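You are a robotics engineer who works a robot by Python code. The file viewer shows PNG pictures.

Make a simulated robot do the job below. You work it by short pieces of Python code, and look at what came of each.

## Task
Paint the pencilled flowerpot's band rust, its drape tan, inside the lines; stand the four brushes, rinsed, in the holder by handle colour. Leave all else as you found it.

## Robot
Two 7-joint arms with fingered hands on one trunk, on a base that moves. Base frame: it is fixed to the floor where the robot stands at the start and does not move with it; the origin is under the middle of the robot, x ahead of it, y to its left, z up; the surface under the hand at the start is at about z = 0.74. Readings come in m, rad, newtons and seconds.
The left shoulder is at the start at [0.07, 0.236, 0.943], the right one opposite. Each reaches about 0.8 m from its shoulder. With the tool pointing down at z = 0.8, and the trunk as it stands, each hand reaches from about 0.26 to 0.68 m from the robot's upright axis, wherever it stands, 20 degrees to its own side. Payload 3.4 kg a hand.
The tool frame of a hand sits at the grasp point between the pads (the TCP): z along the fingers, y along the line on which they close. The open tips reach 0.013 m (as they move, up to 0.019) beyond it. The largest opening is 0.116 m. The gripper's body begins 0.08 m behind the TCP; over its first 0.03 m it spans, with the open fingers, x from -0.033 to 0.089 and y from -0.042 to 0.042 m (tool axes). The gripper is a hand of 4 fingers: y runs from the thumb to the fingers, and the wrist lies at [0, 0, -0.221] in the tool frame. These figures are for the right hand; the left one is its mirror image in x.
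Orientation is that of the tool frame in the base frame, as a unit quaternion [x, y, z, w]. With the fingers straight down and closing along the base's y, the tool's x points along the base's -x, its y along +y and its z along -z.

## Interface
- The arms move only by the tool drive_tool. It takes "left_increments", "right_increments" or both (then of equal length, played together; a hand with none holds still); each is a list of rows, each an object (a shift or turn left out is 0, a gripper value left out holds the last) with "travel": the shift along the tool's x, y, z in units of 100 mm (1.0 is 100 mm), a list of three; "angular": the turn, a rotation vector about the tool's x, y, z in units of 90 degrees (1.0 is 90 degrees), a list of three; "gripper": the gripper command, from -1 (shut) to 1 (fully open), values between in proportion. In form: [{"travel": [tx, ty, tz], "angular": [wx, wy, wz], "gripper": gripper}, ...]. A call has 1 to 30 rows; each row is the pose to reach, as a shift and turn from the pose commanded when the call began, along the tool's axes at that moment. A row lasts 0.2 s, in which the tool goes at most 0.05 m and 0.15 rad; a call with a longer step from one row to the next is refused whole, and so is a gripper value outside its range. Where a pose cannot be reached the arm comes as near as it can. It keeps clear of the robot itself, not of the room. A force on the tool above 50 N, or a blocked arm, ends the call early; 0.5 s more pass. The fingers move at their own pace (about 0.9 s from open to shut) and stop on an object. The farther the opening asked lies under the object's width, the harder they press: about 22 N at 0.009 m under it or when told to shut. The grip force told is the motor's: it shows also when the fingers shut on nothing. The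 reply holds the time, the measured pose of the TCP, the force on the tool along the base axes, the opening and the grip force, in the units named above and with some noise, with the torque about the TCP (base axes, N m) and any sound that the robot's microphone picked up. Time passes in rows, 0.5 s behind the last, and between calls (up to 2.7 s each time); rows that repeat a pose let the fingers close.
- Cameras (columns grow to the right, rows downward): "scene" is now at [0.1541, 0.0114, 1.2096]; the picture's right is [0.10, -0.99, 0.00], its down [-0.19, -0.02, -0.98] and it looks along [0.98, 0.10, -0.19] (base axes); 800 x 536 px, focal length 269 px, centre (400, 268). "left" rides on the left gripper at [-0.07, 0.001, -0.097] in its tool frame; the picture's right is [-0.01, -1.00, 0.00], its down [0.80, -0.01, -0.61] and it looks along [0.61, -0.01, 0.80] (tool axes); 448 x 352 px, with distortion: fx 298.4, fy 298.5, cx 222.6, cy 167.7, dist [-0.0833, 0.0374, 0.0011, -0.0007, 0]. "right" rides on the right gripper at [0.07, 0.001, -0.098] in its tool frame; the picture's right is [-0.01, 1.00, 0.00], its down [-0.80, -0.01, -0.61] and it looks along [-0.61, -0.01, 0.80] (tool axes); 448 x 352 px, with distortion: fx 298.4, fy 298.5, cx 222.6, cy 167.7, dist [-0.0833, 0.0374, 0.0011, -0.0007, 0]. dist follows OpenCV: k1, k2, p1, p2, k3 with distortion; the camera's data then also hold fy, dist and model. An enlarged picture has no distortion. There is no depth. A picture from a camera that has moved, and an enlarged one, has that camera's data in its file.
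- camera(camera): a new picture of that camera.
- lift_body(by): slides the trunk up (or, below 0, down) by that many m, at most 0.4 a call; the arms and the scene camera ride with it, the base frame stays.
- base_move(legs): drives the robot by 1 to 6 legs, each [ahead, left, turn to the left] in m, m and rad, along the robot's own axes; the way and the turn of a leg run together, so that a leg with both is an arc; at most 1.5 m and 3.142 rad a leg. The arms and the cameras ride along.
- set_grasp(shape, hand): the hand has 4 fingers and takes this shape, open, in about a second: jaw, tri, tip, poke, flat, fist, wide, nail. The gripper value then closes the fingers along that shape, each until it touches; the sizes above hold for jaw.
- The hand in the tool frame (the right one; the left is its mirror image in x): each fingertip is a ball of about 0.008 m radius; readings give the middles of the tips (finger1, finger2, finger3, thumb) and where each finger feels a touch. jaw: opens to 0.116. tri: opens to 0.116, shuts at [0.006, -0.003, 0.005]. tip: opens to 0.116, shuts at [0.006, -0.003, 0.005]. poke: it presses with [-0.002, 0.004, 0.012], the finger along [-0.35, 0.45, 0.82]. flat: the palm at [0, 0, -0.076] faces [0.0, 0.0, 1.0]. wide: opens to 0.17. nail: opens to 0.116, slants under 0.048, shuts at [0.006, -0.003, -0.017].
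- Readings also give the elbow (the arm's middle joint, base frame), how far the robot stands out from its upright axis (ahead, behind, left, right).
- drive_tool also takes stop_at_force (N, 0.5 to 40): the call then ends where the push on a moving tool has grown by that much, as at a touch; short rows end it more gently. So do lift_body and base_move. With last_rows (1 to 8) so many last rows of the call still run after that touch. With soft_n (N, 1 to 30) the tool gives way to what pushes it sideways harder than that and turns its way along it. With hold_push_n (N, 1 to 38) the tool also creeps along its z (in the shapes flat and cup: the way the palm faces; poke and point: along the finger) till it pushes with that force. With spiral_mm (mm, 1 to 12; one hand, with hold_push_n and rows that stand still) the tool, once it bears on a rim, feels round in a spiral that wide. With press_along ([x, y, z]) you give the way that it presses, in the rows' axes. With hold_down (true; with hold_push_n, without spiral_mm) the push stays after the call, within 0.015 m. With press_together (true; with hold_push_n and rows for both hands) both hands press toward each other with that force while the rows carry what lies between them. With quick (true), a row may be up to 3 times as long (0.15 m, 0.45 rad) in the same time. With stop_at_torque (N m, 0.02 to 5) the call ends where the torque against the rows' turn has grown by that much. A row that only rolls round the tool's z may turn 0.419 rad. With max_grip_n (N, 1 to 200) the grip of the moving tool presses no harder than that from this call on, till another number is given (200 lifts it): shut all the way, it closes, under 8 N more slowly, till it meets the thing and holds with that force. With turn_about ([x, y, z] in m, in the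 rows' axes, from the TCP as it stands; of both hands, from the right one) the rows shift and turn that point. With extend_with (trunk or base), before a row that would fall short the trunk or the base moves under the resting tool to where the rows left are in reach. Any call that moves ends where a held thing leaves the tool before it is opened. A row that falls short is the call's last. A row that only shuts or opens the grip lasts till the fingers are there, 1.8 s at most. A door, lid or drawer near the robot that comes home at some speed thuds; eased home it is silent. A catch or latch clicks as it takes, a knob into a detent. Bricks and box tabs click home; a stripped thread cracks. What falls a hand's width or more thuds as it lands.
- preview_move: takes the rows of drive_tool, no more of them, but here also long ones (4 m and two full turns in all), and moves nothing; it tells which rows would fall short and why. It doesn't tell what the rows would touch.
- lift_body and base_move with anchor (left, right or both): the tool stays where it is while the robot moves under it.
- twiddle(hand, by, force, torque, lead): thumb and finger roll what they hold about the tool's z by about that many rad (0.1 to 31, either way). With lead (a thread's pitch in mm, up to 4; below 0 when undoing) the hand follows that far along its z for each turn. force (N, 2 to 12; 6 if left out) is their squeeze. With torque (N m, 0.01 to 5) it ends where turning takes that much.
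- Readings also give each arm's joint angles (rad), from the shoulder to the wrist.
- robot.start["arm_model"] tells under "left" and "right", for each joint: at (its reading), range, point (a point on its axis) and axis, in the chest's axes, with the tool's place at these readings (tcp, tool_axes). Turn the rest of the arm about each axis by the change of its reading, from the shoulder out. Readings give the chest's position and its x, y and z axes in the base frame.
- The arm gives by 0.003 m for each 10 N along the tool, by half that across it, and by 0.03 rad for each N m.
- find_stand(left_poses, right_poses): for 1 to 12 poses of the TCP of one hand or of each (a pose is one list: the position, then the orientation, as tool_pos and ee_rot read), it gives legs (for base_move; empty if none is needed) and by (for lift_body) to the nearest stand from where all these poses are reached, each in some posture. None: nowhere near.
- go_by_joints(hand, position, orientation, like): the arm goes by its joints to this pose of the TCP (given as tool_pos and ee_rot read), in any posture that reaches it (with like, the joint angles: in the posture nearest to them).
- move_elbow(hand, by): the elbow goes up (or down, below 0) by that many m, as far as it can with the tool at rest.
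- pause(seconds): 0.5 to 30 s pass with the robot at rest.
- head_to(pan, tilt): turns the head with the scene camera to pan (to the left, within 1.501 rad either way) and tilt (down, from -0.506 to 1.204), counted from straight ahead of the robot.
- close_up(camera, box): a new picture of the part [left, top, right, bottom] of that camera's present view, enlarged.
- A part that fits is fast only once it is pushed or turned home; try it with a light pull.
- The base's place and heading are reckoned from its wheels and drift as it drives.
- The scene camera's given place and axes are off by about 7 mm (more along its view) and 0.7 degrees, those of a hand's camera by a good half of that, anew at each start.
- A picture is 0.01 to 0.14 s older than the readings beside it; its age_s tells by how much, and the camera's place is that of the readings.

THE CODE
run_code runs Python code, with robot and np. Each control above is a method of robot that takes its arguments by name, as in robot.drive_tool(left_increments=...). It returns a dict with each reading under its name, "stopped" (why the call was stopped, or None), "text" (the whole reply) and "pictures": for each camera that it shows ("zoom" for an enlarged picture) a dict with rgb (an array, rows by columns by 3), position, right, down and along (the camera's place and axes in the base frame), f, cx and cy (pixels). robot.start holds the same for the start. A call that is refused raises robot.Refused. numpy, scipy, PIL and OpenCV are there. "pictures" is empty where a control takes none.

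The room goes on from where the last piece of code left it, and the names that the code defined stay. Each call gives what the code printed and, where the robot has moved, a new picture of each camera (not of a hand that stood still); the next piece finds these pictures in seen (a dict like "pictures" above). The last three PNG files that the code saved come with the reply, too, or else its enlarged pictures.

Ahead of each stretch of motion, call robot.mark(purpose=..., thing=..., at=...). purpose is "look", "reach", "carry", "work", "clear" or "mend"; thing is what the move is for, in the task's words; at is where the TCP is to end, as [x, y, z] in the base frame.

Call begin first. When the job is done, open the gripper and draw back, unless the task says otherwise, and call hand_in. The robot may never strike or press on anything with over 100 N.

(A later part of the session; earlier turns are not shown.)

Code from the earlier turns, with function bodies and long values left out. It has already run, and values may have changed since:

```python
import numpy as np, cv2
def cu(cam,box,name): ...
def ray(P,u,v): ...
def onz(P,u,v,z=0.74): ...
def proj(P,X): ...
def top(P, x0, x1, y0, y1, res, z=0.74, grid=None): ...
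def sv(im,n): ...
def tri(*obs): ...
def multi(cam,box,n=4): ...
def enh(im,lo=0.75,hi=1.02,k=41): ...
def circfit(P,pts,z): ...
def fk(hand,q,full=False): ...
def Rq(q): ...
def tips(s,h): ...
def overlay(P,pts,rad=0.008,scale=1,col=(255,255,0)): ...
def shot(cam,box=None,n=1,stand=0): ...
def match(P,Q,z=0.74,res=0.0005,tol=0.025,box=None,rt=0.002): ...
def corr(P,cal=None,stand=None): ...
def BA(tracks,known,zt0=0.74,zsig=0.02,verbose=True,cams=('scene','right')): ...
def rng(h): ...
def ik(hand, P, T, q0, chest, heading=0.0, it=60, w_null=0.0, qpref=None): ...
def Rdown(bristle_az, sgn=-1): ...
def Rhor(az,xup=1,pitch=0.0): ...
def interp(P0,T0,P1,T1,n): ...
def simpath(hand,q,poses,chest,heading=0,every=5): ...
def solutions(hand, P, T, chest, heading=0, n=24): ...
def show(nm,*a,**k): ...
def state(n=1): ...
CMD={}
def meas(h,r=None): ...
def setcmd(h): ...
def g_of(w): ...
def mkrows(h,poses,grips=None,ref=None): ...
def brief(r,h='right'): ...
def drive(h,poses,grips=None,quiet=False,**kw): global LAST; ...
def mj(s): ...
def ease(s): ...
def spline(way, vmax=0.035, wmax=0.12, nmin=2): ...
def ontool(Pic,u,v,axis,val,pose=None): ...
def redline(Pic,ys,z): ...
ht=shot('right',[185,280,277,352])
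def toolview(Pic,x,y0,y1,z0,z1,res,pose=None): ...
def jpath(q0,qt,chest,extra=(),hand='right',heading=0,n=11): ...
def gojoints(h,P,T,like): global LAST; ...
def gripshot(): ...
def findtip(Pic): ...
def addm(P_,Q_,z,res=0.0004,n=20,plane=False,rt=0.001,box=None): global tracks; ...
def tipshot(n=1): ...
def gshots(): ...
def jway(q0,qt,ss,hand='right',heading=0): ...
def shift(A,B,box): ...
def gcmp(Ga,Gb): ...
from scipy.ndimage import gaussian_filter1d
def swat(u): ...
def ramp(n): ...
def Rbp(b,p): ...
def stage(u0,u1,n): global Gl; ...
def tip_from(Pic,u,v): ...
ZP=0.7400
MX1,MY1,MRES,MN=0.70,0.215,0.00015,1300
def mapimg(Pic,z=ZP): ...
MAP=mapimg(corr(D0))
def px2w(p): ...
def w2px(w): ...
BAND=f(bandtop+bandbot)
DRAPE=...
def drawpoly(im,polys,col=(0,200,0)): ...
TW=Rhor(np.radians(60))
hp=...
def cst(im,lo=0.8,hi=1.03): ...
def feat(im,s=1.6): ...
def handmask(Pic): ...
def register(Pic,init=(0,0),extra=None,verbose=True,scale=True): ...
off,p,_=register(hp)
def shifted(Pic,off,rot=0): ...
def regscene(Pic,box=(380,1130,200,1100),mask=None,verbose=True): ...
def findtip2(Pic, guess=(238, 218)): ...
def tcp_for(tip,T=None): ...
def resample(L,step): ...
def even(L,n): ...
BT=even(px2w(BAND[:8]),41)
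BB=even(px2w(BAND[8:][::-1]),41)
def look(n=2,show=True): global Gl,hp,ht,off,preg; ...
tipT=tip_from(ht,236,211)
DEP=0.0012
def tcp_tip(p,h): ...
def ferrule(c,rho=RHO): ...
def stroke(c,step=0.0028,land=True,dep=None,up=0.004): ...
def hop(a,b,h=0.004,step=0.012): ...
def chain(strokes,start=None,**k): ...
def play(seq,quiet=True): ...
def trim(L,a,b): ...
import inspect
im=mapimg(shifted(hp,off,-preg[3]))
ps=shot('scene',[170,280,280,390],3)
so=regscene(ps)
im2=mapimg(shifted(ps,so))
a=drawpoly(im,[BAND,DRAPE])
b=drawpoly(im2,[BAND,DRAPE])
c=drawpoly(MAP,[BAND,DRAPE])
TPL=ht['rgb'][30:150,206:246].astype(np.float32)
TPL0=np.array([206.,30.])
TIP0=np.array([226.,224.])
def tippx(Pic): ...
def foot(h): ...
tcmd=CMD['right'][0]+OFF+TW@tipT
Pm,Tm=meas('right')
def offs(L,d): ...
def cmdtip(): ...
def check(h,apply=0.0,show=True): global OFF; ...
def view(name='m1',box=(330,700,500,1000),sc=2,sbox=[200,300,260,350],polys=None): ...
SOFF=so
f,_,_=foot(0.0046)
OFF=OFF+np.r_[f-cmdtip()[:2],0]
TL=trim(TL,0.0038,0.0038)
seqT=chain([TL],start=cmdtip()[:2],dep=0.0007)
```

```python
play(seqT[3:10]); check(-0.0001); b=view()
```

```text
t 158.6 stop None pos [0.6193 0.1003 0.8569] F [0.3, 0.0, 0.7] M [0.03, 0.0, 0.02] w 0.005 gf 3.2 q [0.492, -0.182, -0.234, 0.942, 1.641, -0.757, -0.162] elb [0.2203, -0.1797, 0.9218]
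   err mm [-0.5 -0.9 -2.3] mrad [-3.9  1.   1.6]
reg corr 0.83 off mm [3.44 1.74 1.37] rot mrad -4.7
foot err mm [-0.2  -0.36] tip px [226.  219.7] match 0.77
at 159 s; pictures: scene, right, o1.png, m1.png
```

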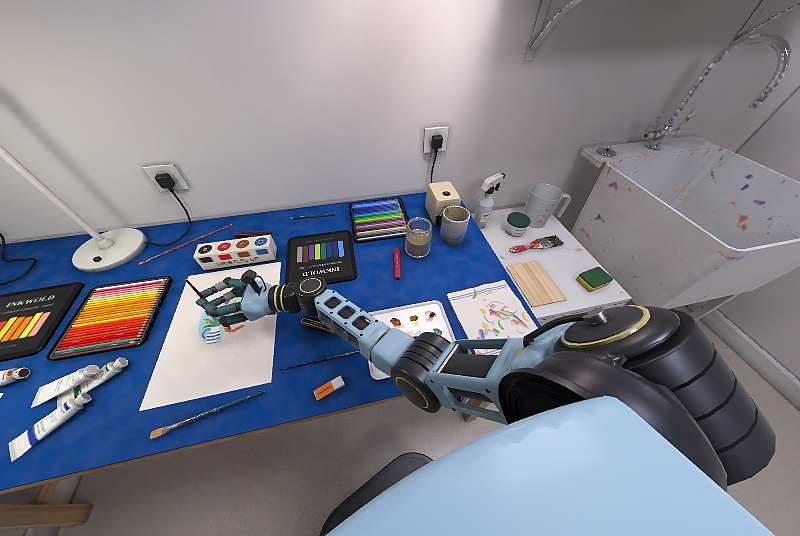

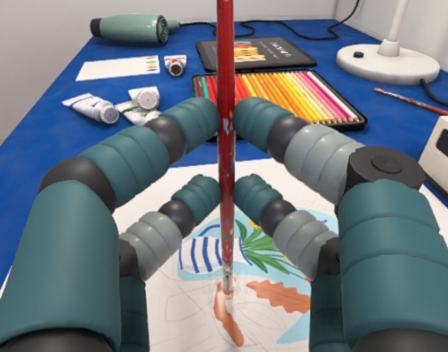

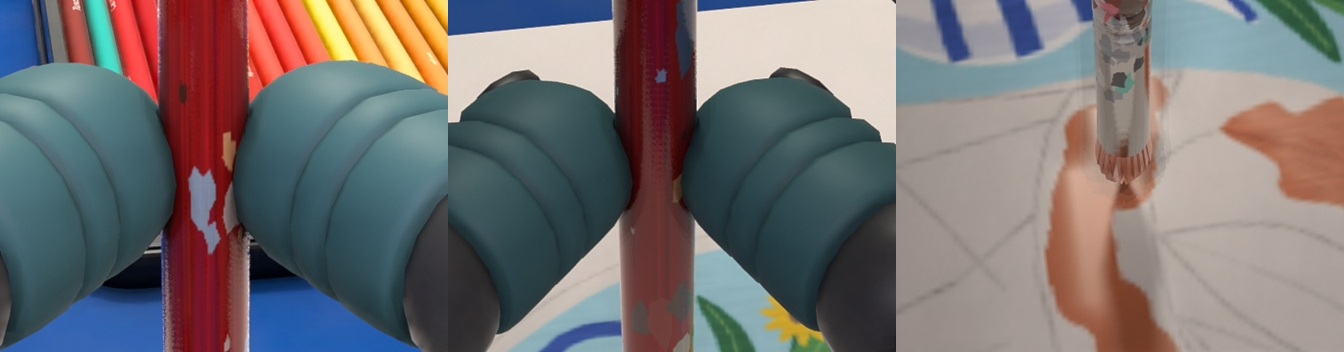

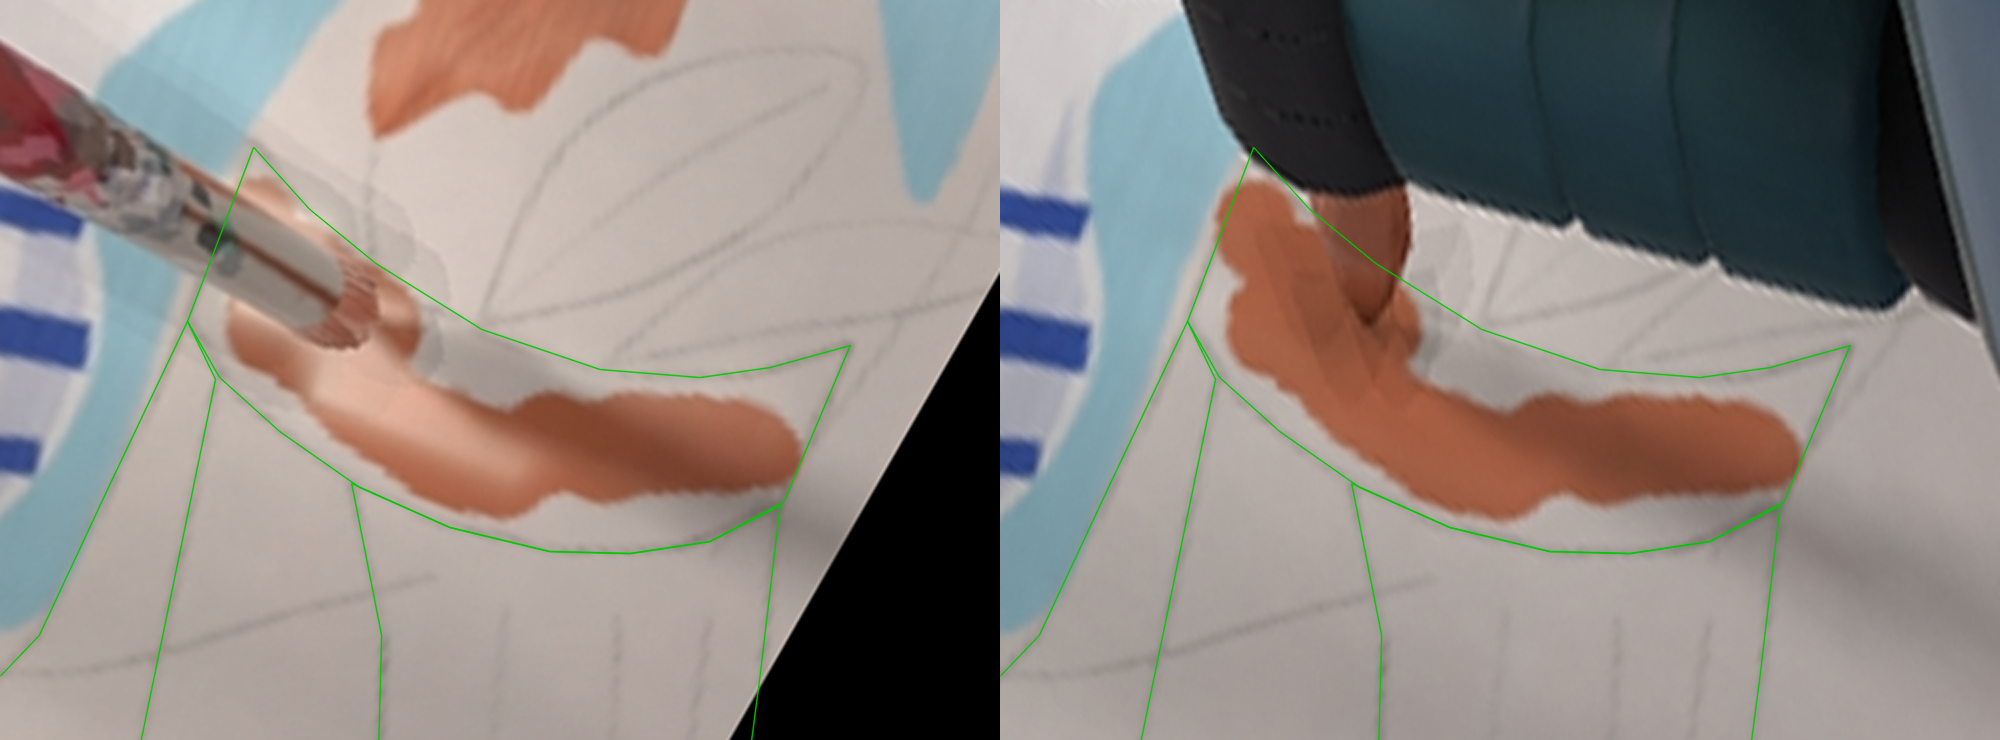

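```python
def sd(poly,pts):
    c=np.asarray(poly,np.float32).reshape(-1,1,2)
    return np.array([cv2.pointPolygonTest(c,tuple(map(float,w2px(np.array(p[:2])))),True) for p in pts])*MRES
d=sd(BAND,TL); print((d[::10]*1000).round(1))
k=np.where(d>=0.0034)[0]; TL2=TL[k[0]:k[-1]+1]; print(TL2[0],TL2[-1])
s2=stroke(TL2,dep=0.0003); cur=seqT[9][0]
i0=int(np.argmin([np.linalg.norm(p-cur) for p,h in s2])); rest=s2[i0+1:]
for p,h in rest: print(p.round(4),round(h,4))
play(rest[:6]); check(-0.0001); b=view()
```

```text
[1.7 3.5 4.  4.  4.  4.  4.  4.  4.  4.  3.9 4.  4.  4.  4.  4.  4.  4.
 4.  4.  4.  4.  3.  1.4]
[0.63240737 0.11999526] [0.61893171 0.08258559]
[0.6219 0.105 ] -0.0003
[0.6207 0.1027] -0.0003
[0.62   0.1002] -0.0003
[0.6194 0.0976] -0.0003
[0.6187 0.0951] -0.0003
[0.6181 0.0925] -0.0003
[0.6181 0.0899] -0.0003
[0.6182 0.0873] -0.0003
[0.6182 0.0847] -0.0003
[0.6189 0.0826] -0.0003
[0.6189 0.0826] -0.0001
[0.6189 0.0826] 0.0008
[0.6189 0.0826] 0.004
t 160.3 stop None pos [0.6131 0.0848 0.8587] F [-0.2, 0.6, 0.4] M [0.0, -0.01, 0.01] w 0.005 gf 2.9 q [0.45, -0.145, -0.236, 1.019, 1.63, -0.775, -0.119] elb [0.2103, -0.1895, 0.9152]
   err mm [-1.1 -0.8 -0.9] mrad [ 0.  -0.   4.1]
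reg corr 0.77 off mm [1.95 2.52 1.1 ] rot mrad -4.4
foot err mm [ 0.35 -0.16] tip px [226. 224.] match 0.86
at 160 s; pictures: scene, right, o1.png, m1.png
```

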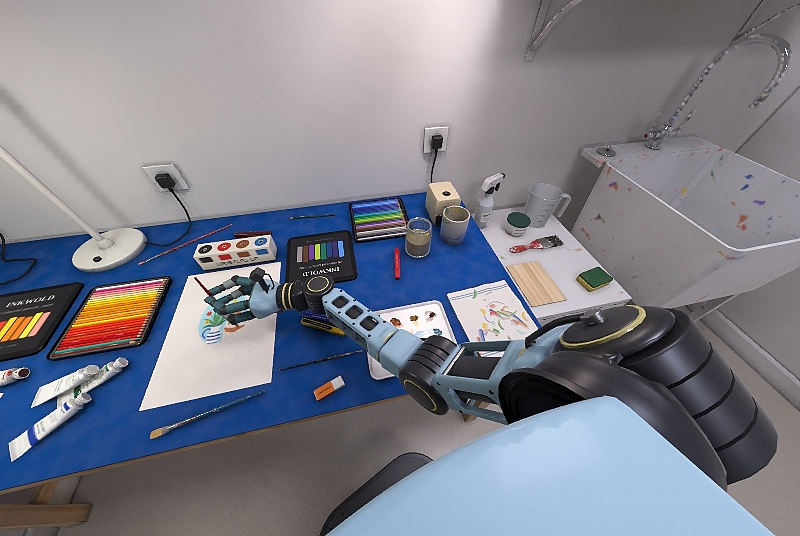

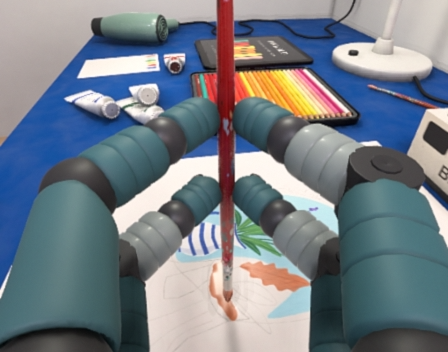

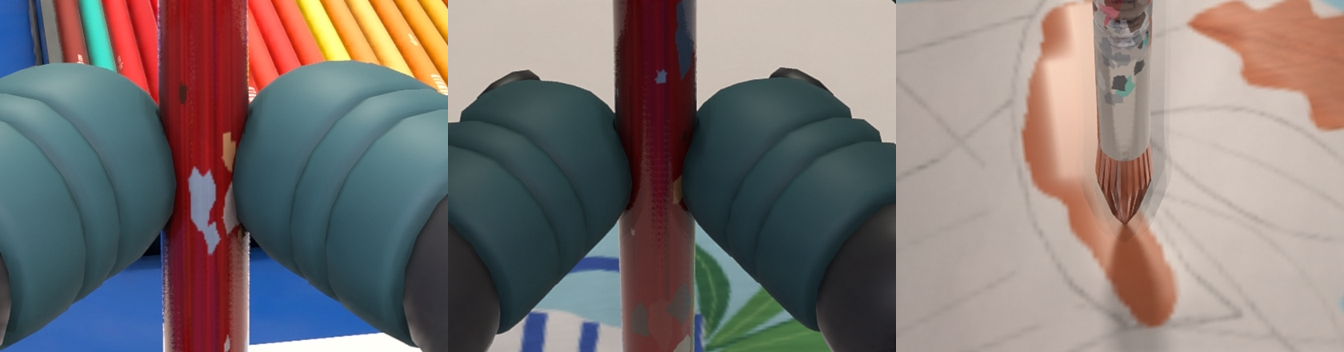

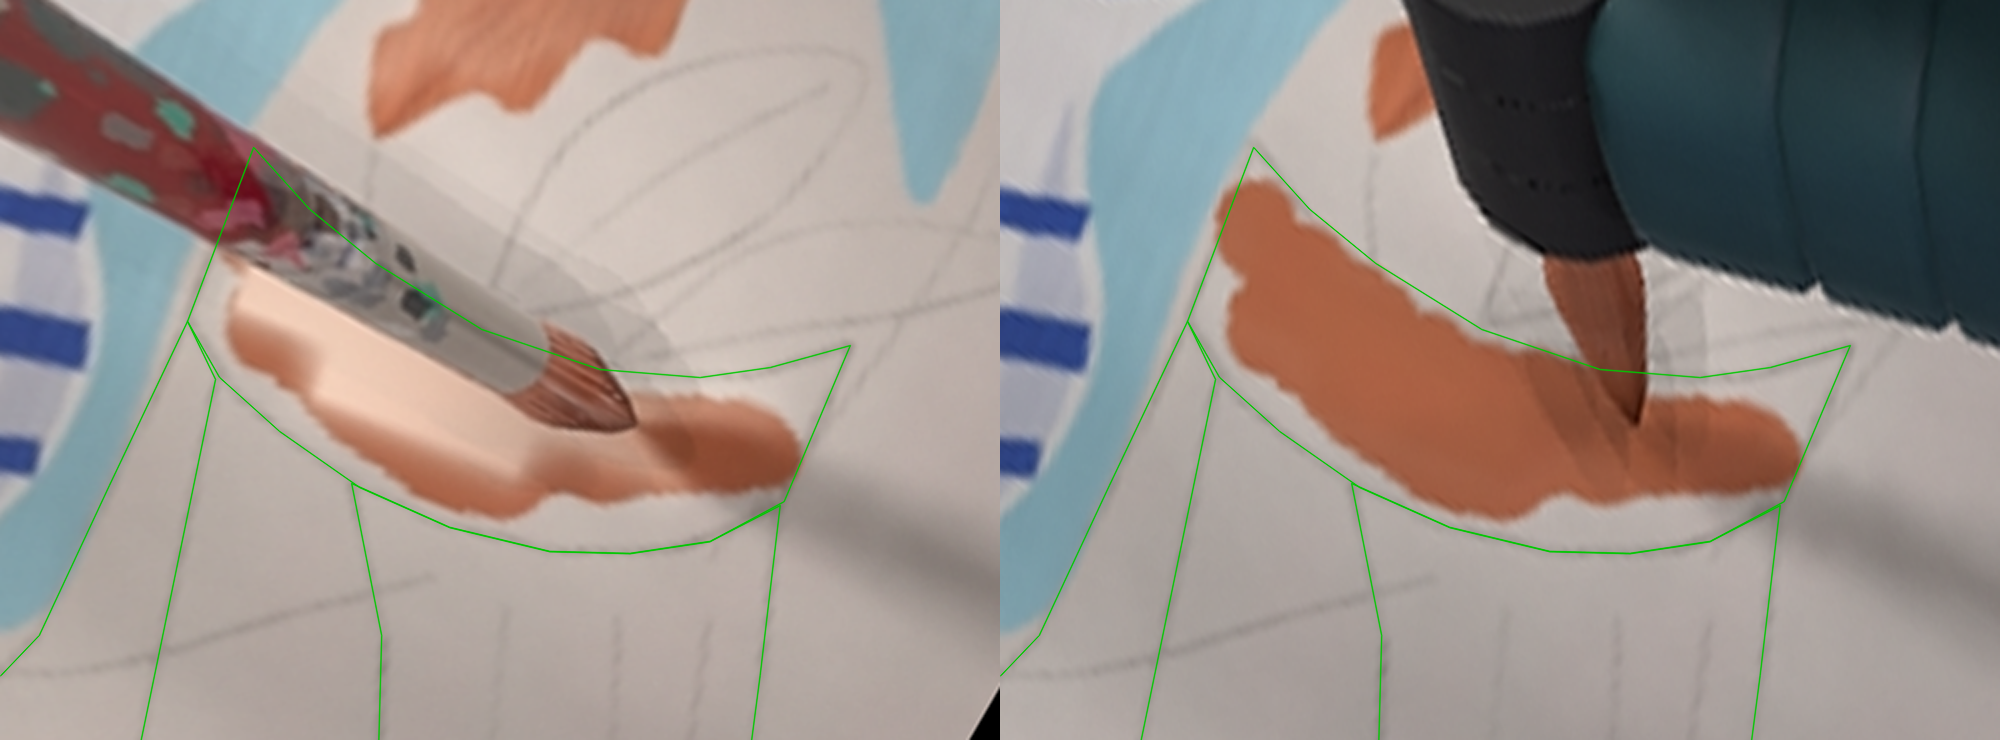

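```python
sg=1 if np.linalg.norm(offs(BT,0.003)[20]-BB[20])<np.linalg.norm(BT[20]-BB[20]) else -1
T3=resample(offs(BT,sg*0.0036),0.0002); d=sd(BAND,T3); k=np.where(d>=0.0031)[0]; T3=T3[k[0]:k[-1]+1]
s3=stroke(T3,dep=0.0007); cur=rest[5][0]; i0=int(np.argmin([np.linalg.norm(p-cur) for p,h in s3])); r3=s3[i0+1:]
B3=resample(offs(BB,-sg*0.0039),0.0002)[::-1]; d=sd(BAND,B3); k=np.where(d>=0.0033)[0]; B3=B3[k[0]:k[-1]+1]
print(T3[-1],B3[0],B3[-1])
sB=chain([B3],start=r3[-1][0],dep=0.0008)
for i,(p,h) in enumerate(r3+sB): print(i,p.round(4),round(h,4))
play(r3+sB[:2]); check(0.0026); b=view()
```

```text
[0.6194365  0.08189712] [0.61610453 0.08363762] [0.62739547 0.12204524]
0 [0.6185 0.0895] -0.0007
1 [0.6186 0.0868] -0.0007
2 [0.6186 0.0841] -0.0007
3 [0.6194 0.0819] -0.0007
4 [0.6194 0.0819] -0.0003
5 [0.6194 0.0819] 0.0008
6 [0.6194 0.0819] 0.004
7 [0.618  0.0801] 0.004
8 [0.618  0.0801] 0.002
9 [0.617  0.0819] 0.0008
10 [0.6161 0.0836] -0.0
11 [0.6148 0.086 ] -0.0005
12 [0.6136 0.0883] -0.0008
13 [0.6125 0.0908] -0.0008
14 [0.6122 0.0934] -0.0008
15 [0.6126 0.096 ] -0.0008
16 [0.6128 0.0987] -0.0008
17 [0.6133 0.1013] -0.0008
18 [0.614  0.1038] -0.0008
19 [0.615  0.1063] -0.0008
20 [0.6159 0.1088] -0.0008
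21 [0.6172 0.1111] -0.0008
22 [0.6185 0.1134] -0.0008
23 [0.62   0.1156] -0.0008
24 [0.6218 0.1176] -0.0008
25 [0.6235 0.1196] -0.0008
26 [0.6254 0.1215] -0.0008
27 [0.6274 0.122 ] -0.0008
28 [0.6274 0.122 ] -0.0003
29 [0.6274 0.122 ] 0.0008
30 [0.6274 0.122 ] 0.004
t 162.4 stop None pos [0.6132 0.0746 0.8613] F [0.4, 0.7, -0.5] M [-0.01, 0.0, -0.03] w 0.005 gf 3.0 q [0.436, -0.12, -0.232, 1.056, 1.627, -0.789, -0.093] elb [0.2098, -0.198, 0.9115]
   err mm [-0.9  1.4 -0.6] mrad [-3.2 -0.2  0.9]
reg corr 0.72 off mm [2.3  2.26 1.26] rot mrad -4.1
foot err mm [-0.2   0.62] tip px [226. 224.] match 0.88
at 162 s; pictures: scene, right, o1.png, m1.png
```

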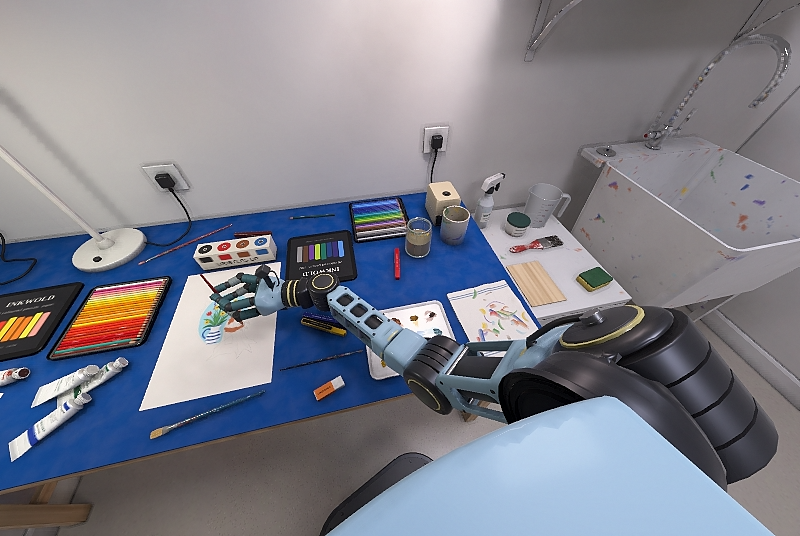

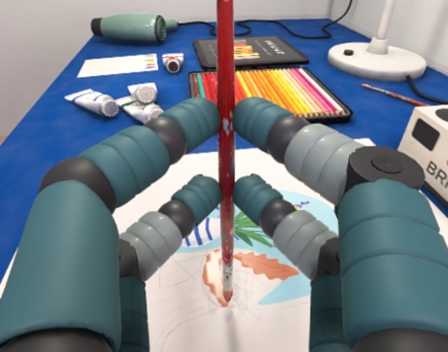

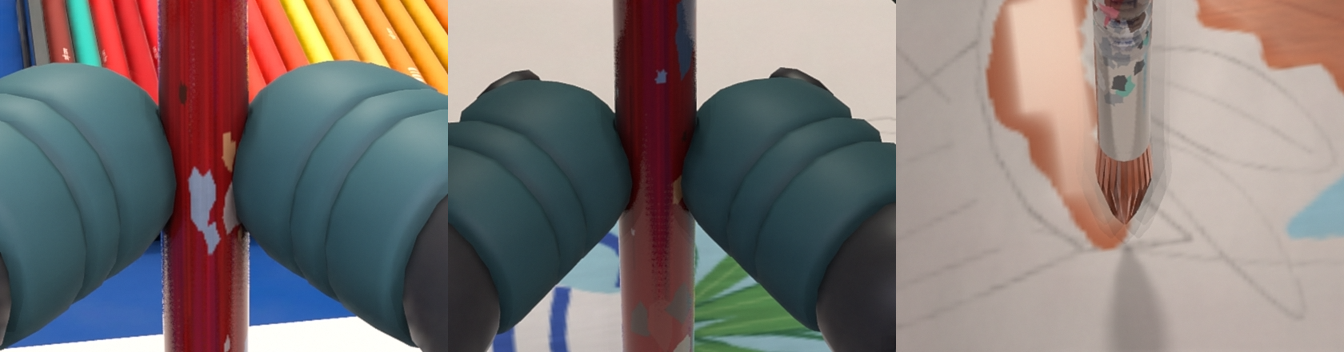

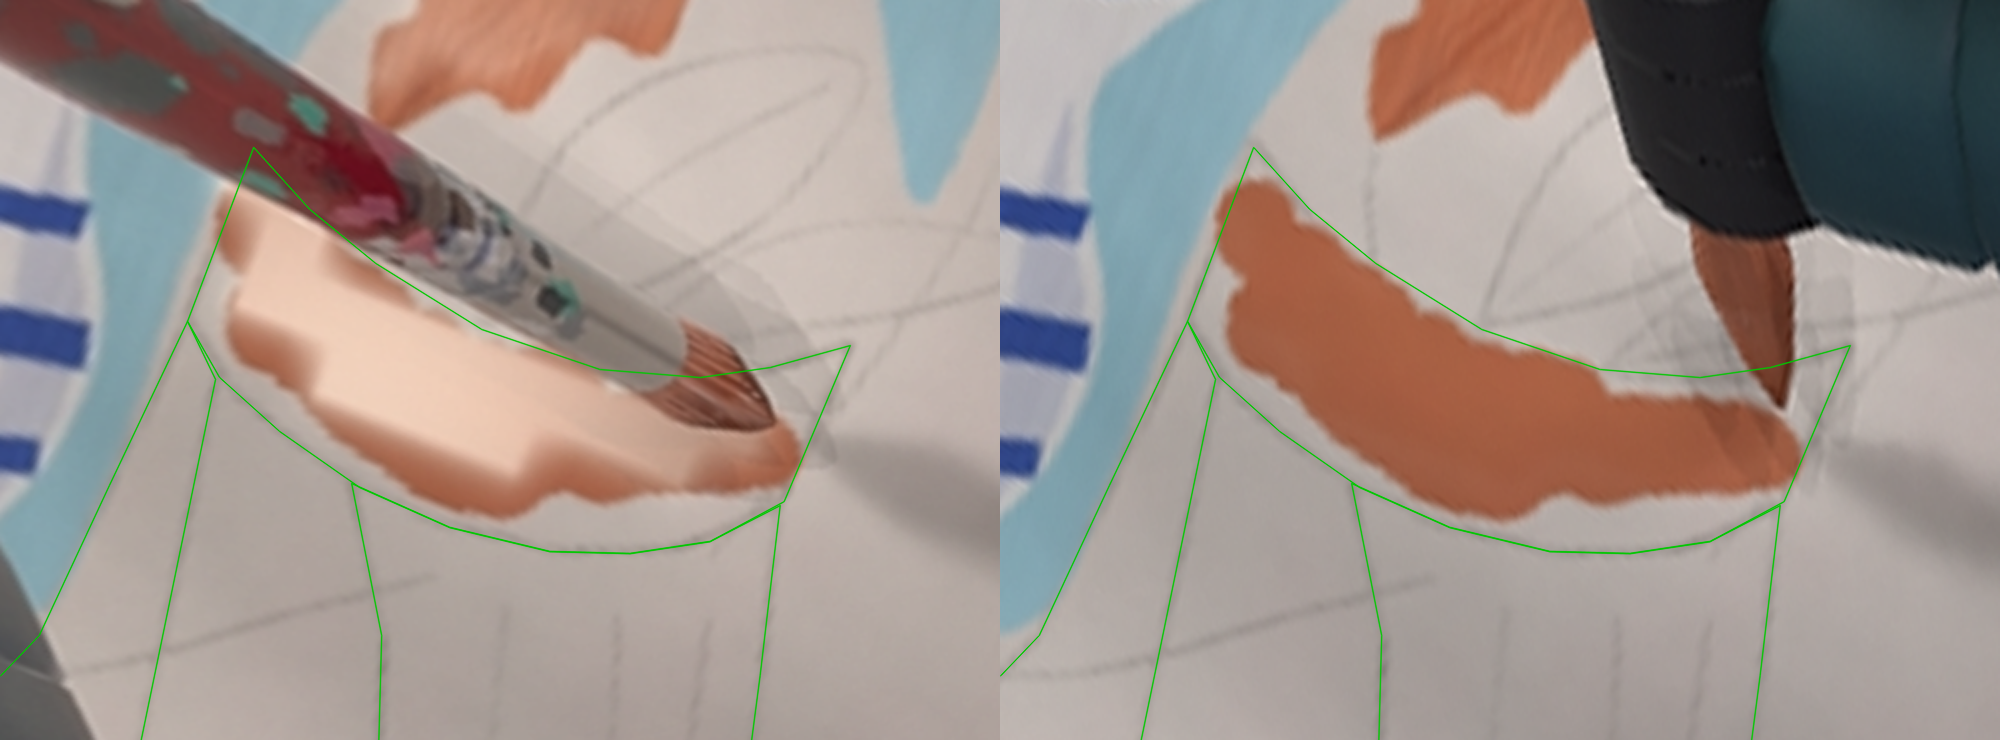

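```python
H0=0.0002
def stroke(c,step=0.0028,land=True,dep=None,up=0.004,slope=0.3):
    dep=DEP if dep is None else dep
    f,t0=ferrule(np.asarray(c,float)); f=resample(f,step); s=np.r_[0,np.cumsum(np.linalg.norm(np.diff(f,axis=0),axis=1))]
    out=[]
    if land:
        out+=[(f[0]-t0*0.002,0.002),(f[0]-t0*0.001,0.0007)]
        out+=[(p,-min(dep,x*slope)) for p,x in zip(f,s)]
    else: out+=[(p,-dep) for p in f[1:]]
    out+=[(f[-1],-dep*0.4),(f[-1],0.0008),(f[-1],up)]
    return out
A=T3[::-1]; A=A[A[:,1]<0.099]
sA=stroke(A,dep=0.0009)
sB=chain([B3],start=sA[-1][0],dep=0.0009)
play(sA+sB[:3]); check(0.0022); b=view(); print(len(sB),[ (p.round(4),h) for p,h in sB[:5]])
```

```text
t 165.9 stop None pos [0.6116 0.0763 0.8604] F [0.0, 0.6, -0.4] M [0.0, 0.01, -0.03] w 0.005 gf 2.4 q [0.431, -0.124, -0.229, 1.059, 1.621, -0.789, -0.094] elb [0.2092, -0.1974, 0.9077]
   err mm [-1.6  1.4 -1.1] mrad [-1.2 -0.7  2.8]
reg corr 0.72 off mm [1.95 3.21 1.74] rot mrad -3.1
foot err mm [-0.84 -0.52] tip px [226. 224.] match 0.88
25 [(array([0.6187, 0.0904]), 0.004), (array([0.617 , 0.0819]), 0.004), (array([0.617 , 0.0819]), 0.002), (array([0.6166, 0.0828]), 0.0007), (array([0.6161, 0.0836]), np.float64(-0.0))]
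at 166 s; pictures: scene, right, o1.png, m1.png
```

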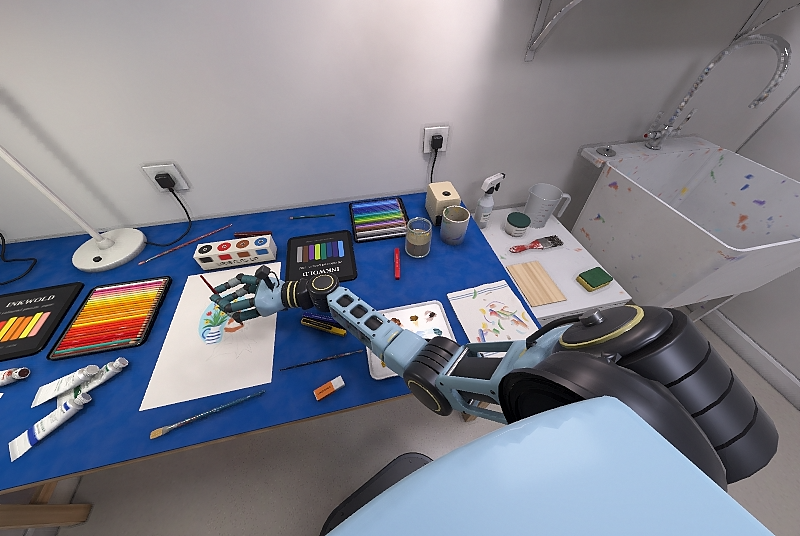

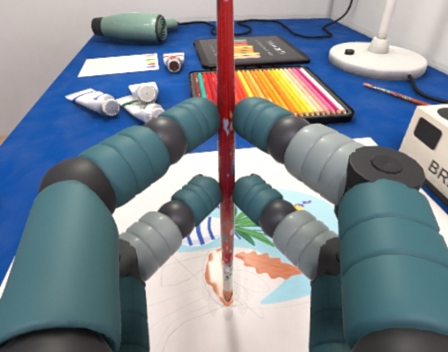

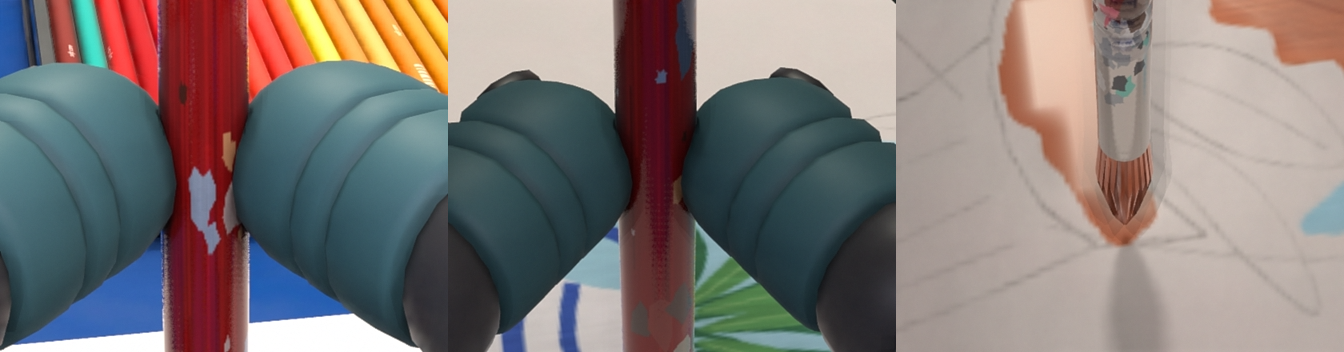

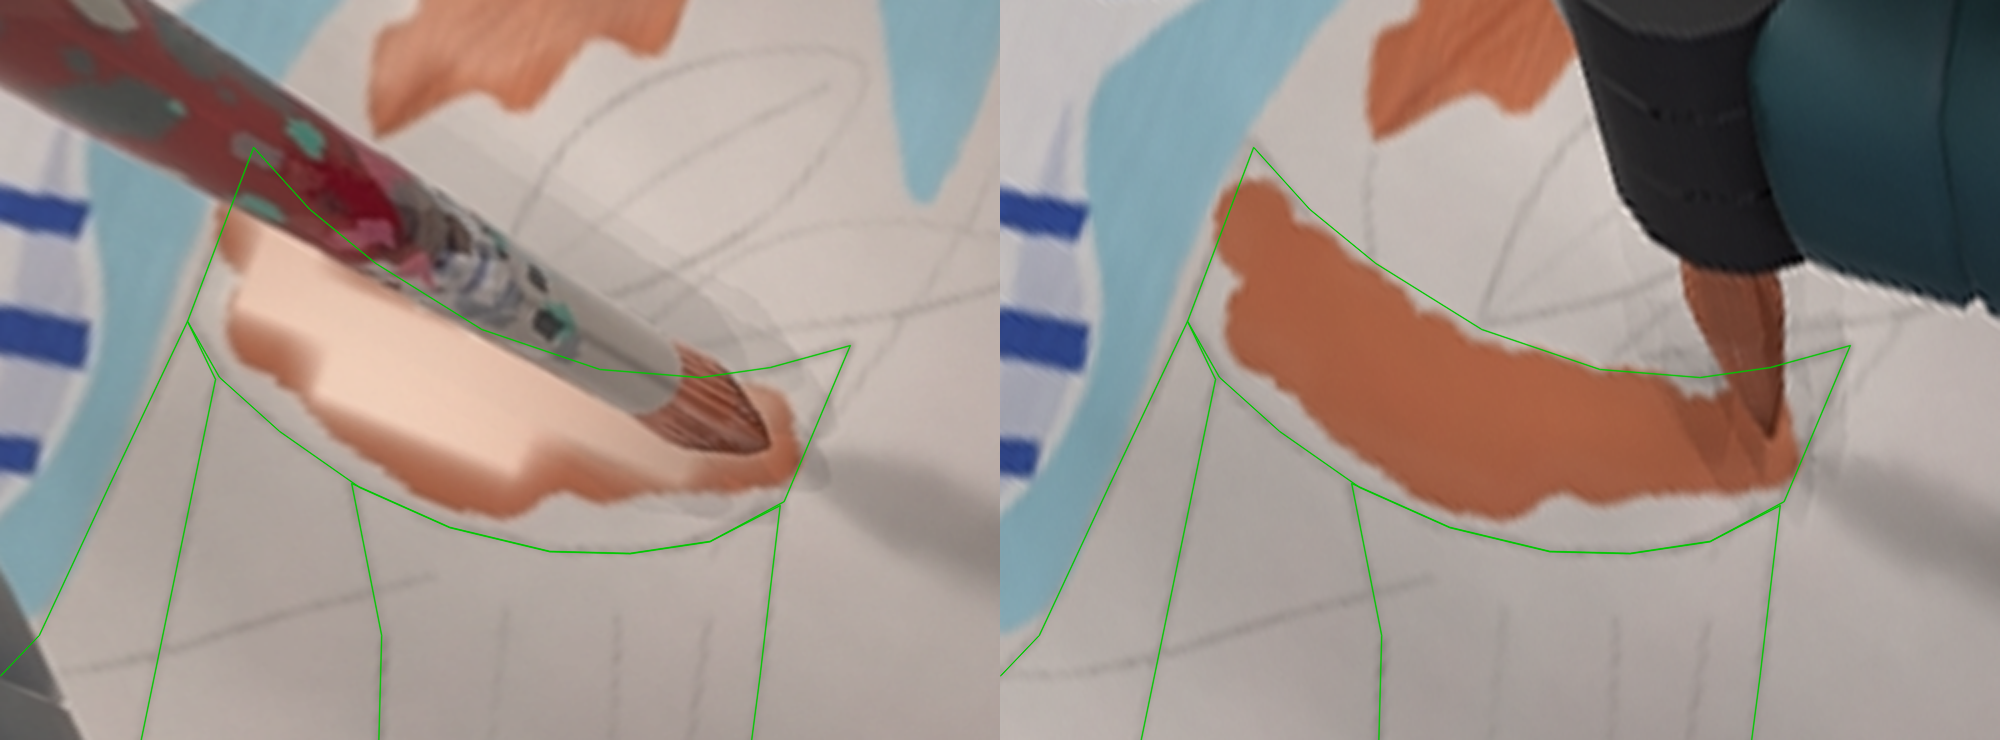

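```python
OFF=OFF+np.array([-0.0004,0,0])
robot.mark(purpose='work',thing="flowerpot's band (bottom edge, rust)",at=tcp_tip(B3[-1],0.004).tolist())
play(sB[3:13]); check(-0.0005); b=view()
```

```text
t 168.2 stop None pos [0.612  0.0967 0.8586] F [0.1, 0.2, -0.9] M [0.0, 0.03, 0.01] w 0.005 gf 3.0 q [0.449, -0.169, -0.237, 1.011, 1.616, -0.763, -0.127] elb [0.2113, -0.1809, 0.9138]
   err mm [ 1.4 -0.2  0. ] mrad [-2.4 -1.4  1.6]
reg corr 0.81 off mm [2.01 1.83 0.76] rot mrad -3.3
foot err mm [ 1.75 -0.4 ] tip px [227.1 224. ] match 0.77
at 168 s; pictures: scene, right, o1.png, m1.png
```

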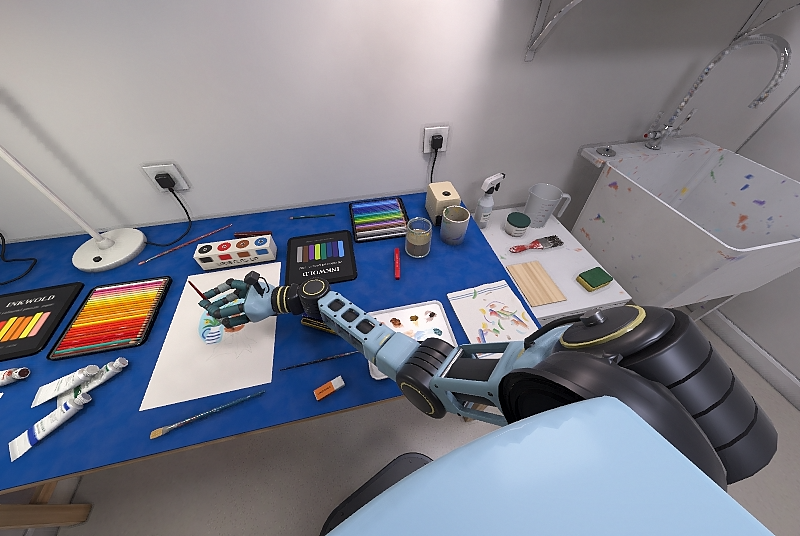

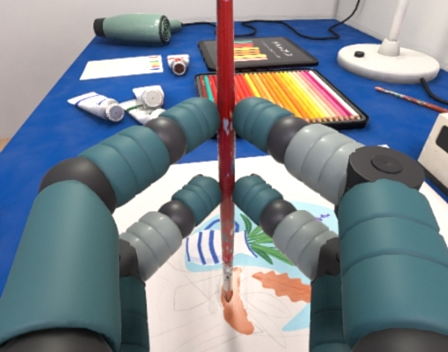

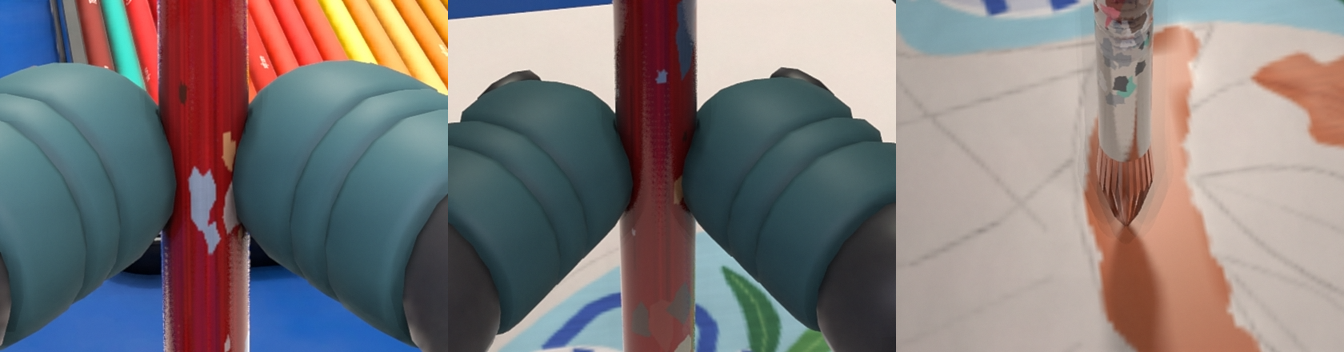

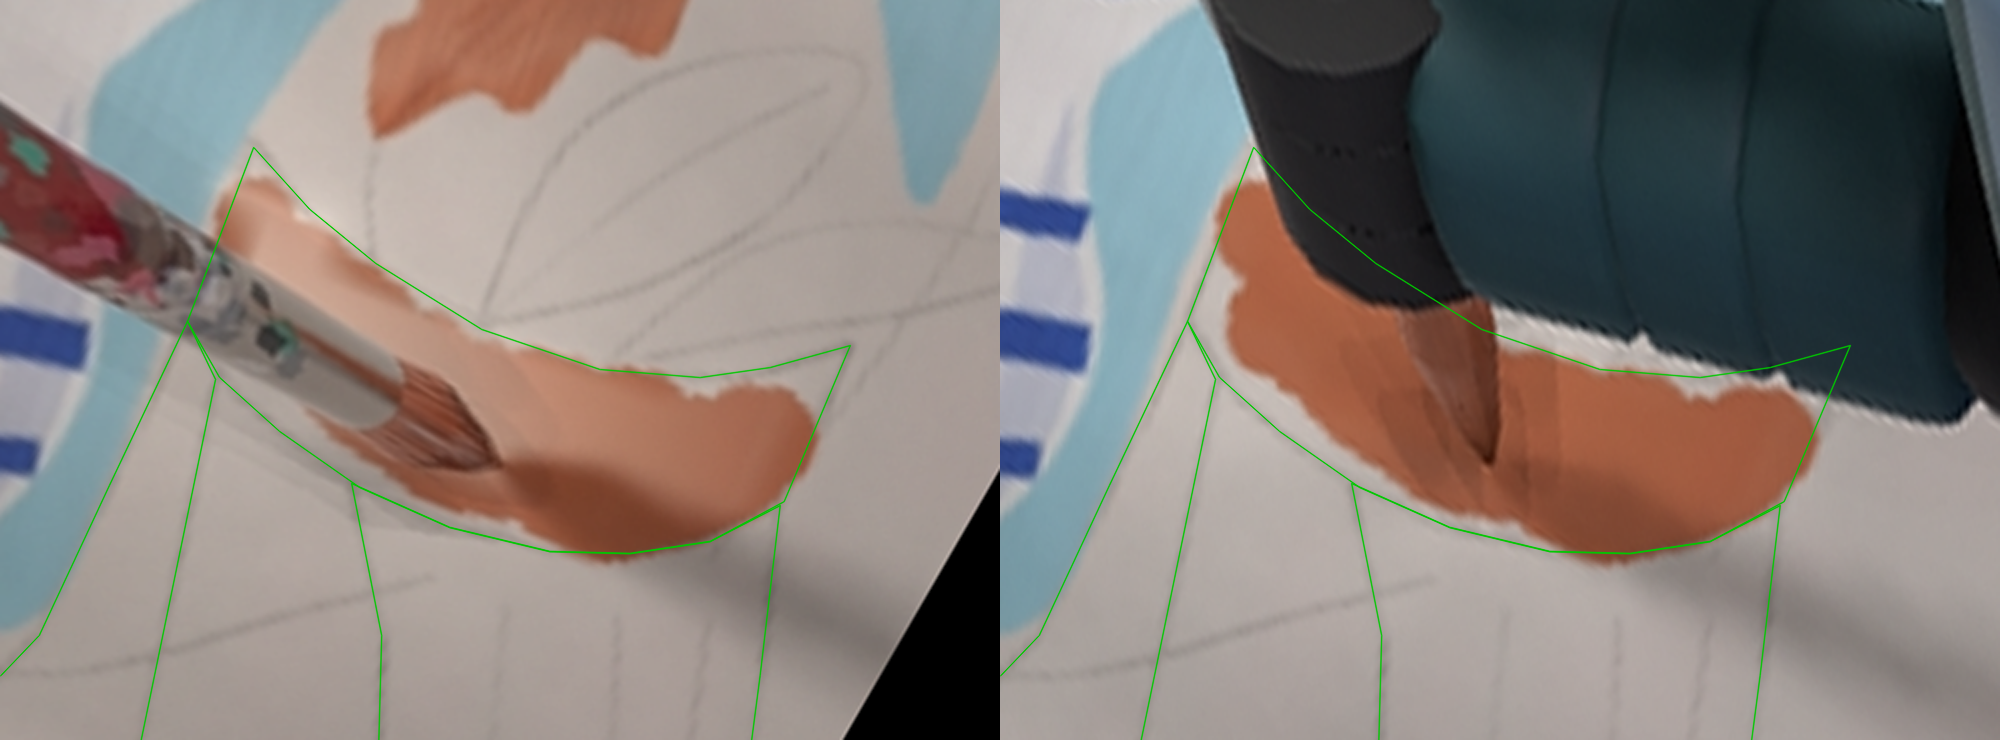

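```python
OFF=OFF+np.array([0.0009,-0.0002,0])
play(sB[13:19]); check(-0.0005); b=view(); print([ (p.round(4),round(h,4)) for p,h in sB[18:]])
```

```text
t 169.9 stop None pos [0.6149 0.1109 0.8584] F [-0.2, 0.8, 0.2] M [-0.03, -0.03, 0.01] w 0.005 gf 2.9 q [0.487, -0.204, -0.229, 0.939, 1.623, -0.749, -0.166] elb [0.2222, -0.1754, 0.9222]
   err mm [-2.6  0.1 -0.2] mrad [-1.9  0.5 -0.3]
reg corr 0.82 off mm [2.03 1.47 1.03] rot mrad -3.9
foot err mm [-0.88 -0.75] tip px [227.1 226.2] match 0.82
[(array([0.6218, 0.1176]), -0.0009), (array([0.6235, 0.1196]), -0.0009), (array([0.6254, 0.1215]), -0.0009), (array([0.6274, 0.122 ]), -0.0009), (array([0.6274, 0.122 ]), -0.0004), (array([0.6274, 0.122 ]), 0.0008), (array([0.6274, 0.122 ]), 0.004)]
at 170 s; pictures: scene, right, o1.png, m1.png
```

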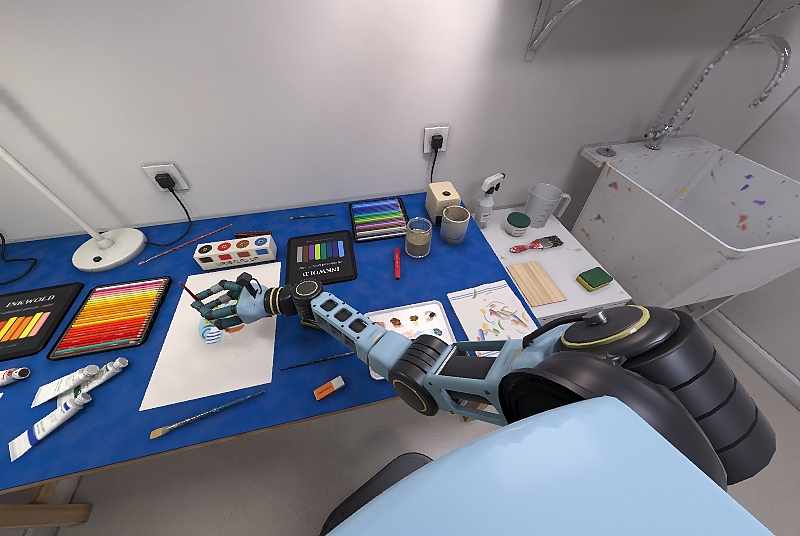

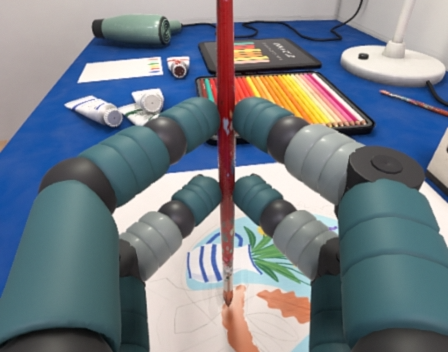

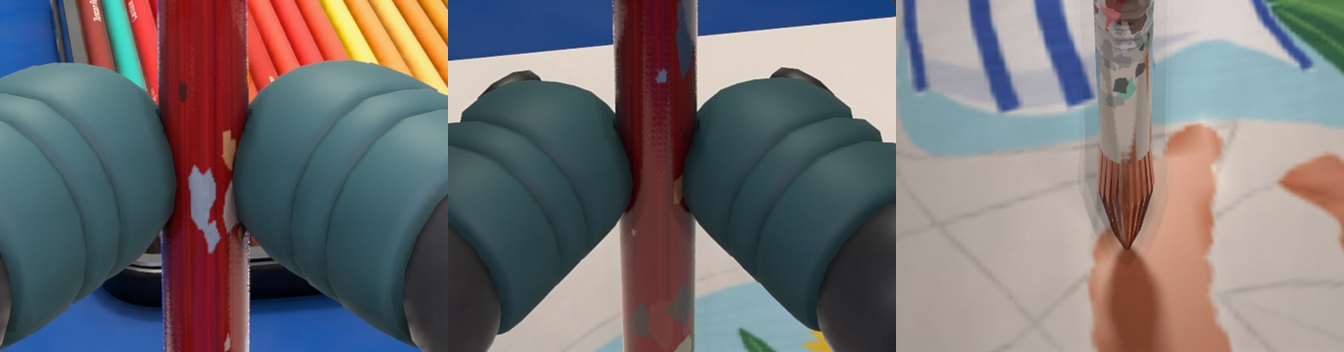

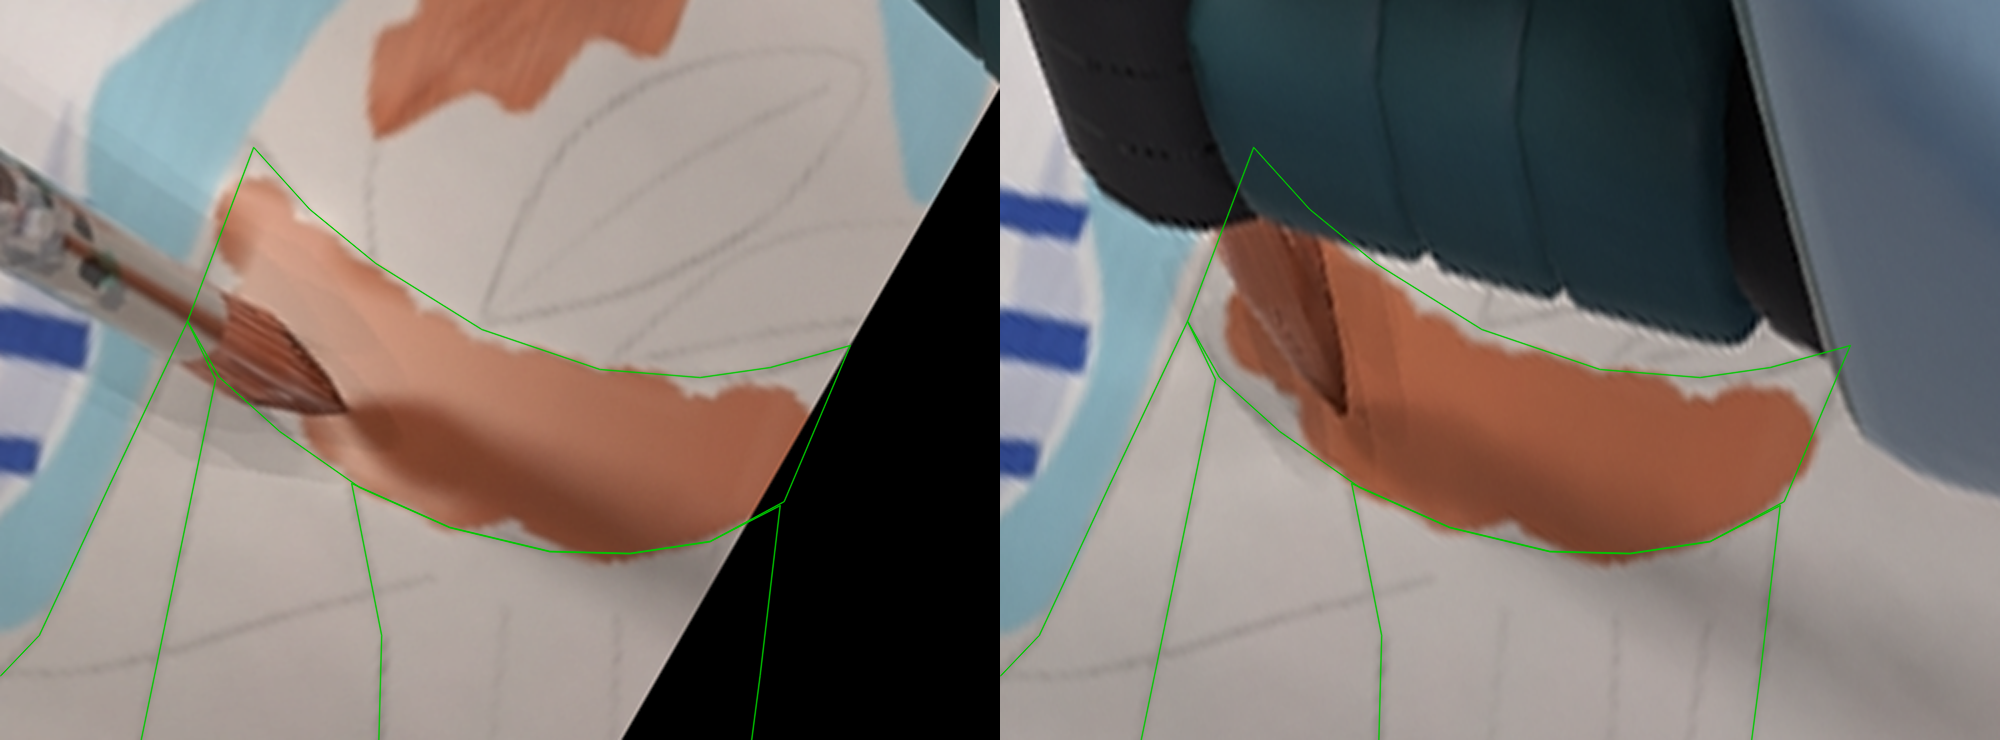

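```python
fin=[(np.array([0.6235,0.1196]),-0.0009),(np.array([0.6254,0.1216]),-0.0009),(np.array([0.6274,0.1232]),-0.0009),(np.array([0.6286,0.1236]),-0.0006),(np.array([0.6286,0.1232]),0.0),(np.array([0.6286,0.1230]),0.001),(np.array([0.6286,0.123]),0.004)]
play(fin); check(0.004); b=view()
```

```text
t 171.7 stop None pos [0.6228 0.1171 0.8631] F [-0.3, -0.3, 0.3] M [0.01, -0.01, 0.03] w 0.005 gf 3.0 q [0.525, -0.22, -0.223, 0.892, 1.627, -0.744, -0.176] elb [0.2286, -0.1698, 0.9272]
   err mm [-1.4  0.8 -0.4] mrad [ 0.  -0.   1.6]
reg corr 0.85 off mm [3.27 2.23 0.56] rot mrad -3.7
foot err mm [-0.82 -0.35] tip px [227.1 225.1] match 0.96
at 172 s; pictures: scene, right, o1.png, m1.png
```

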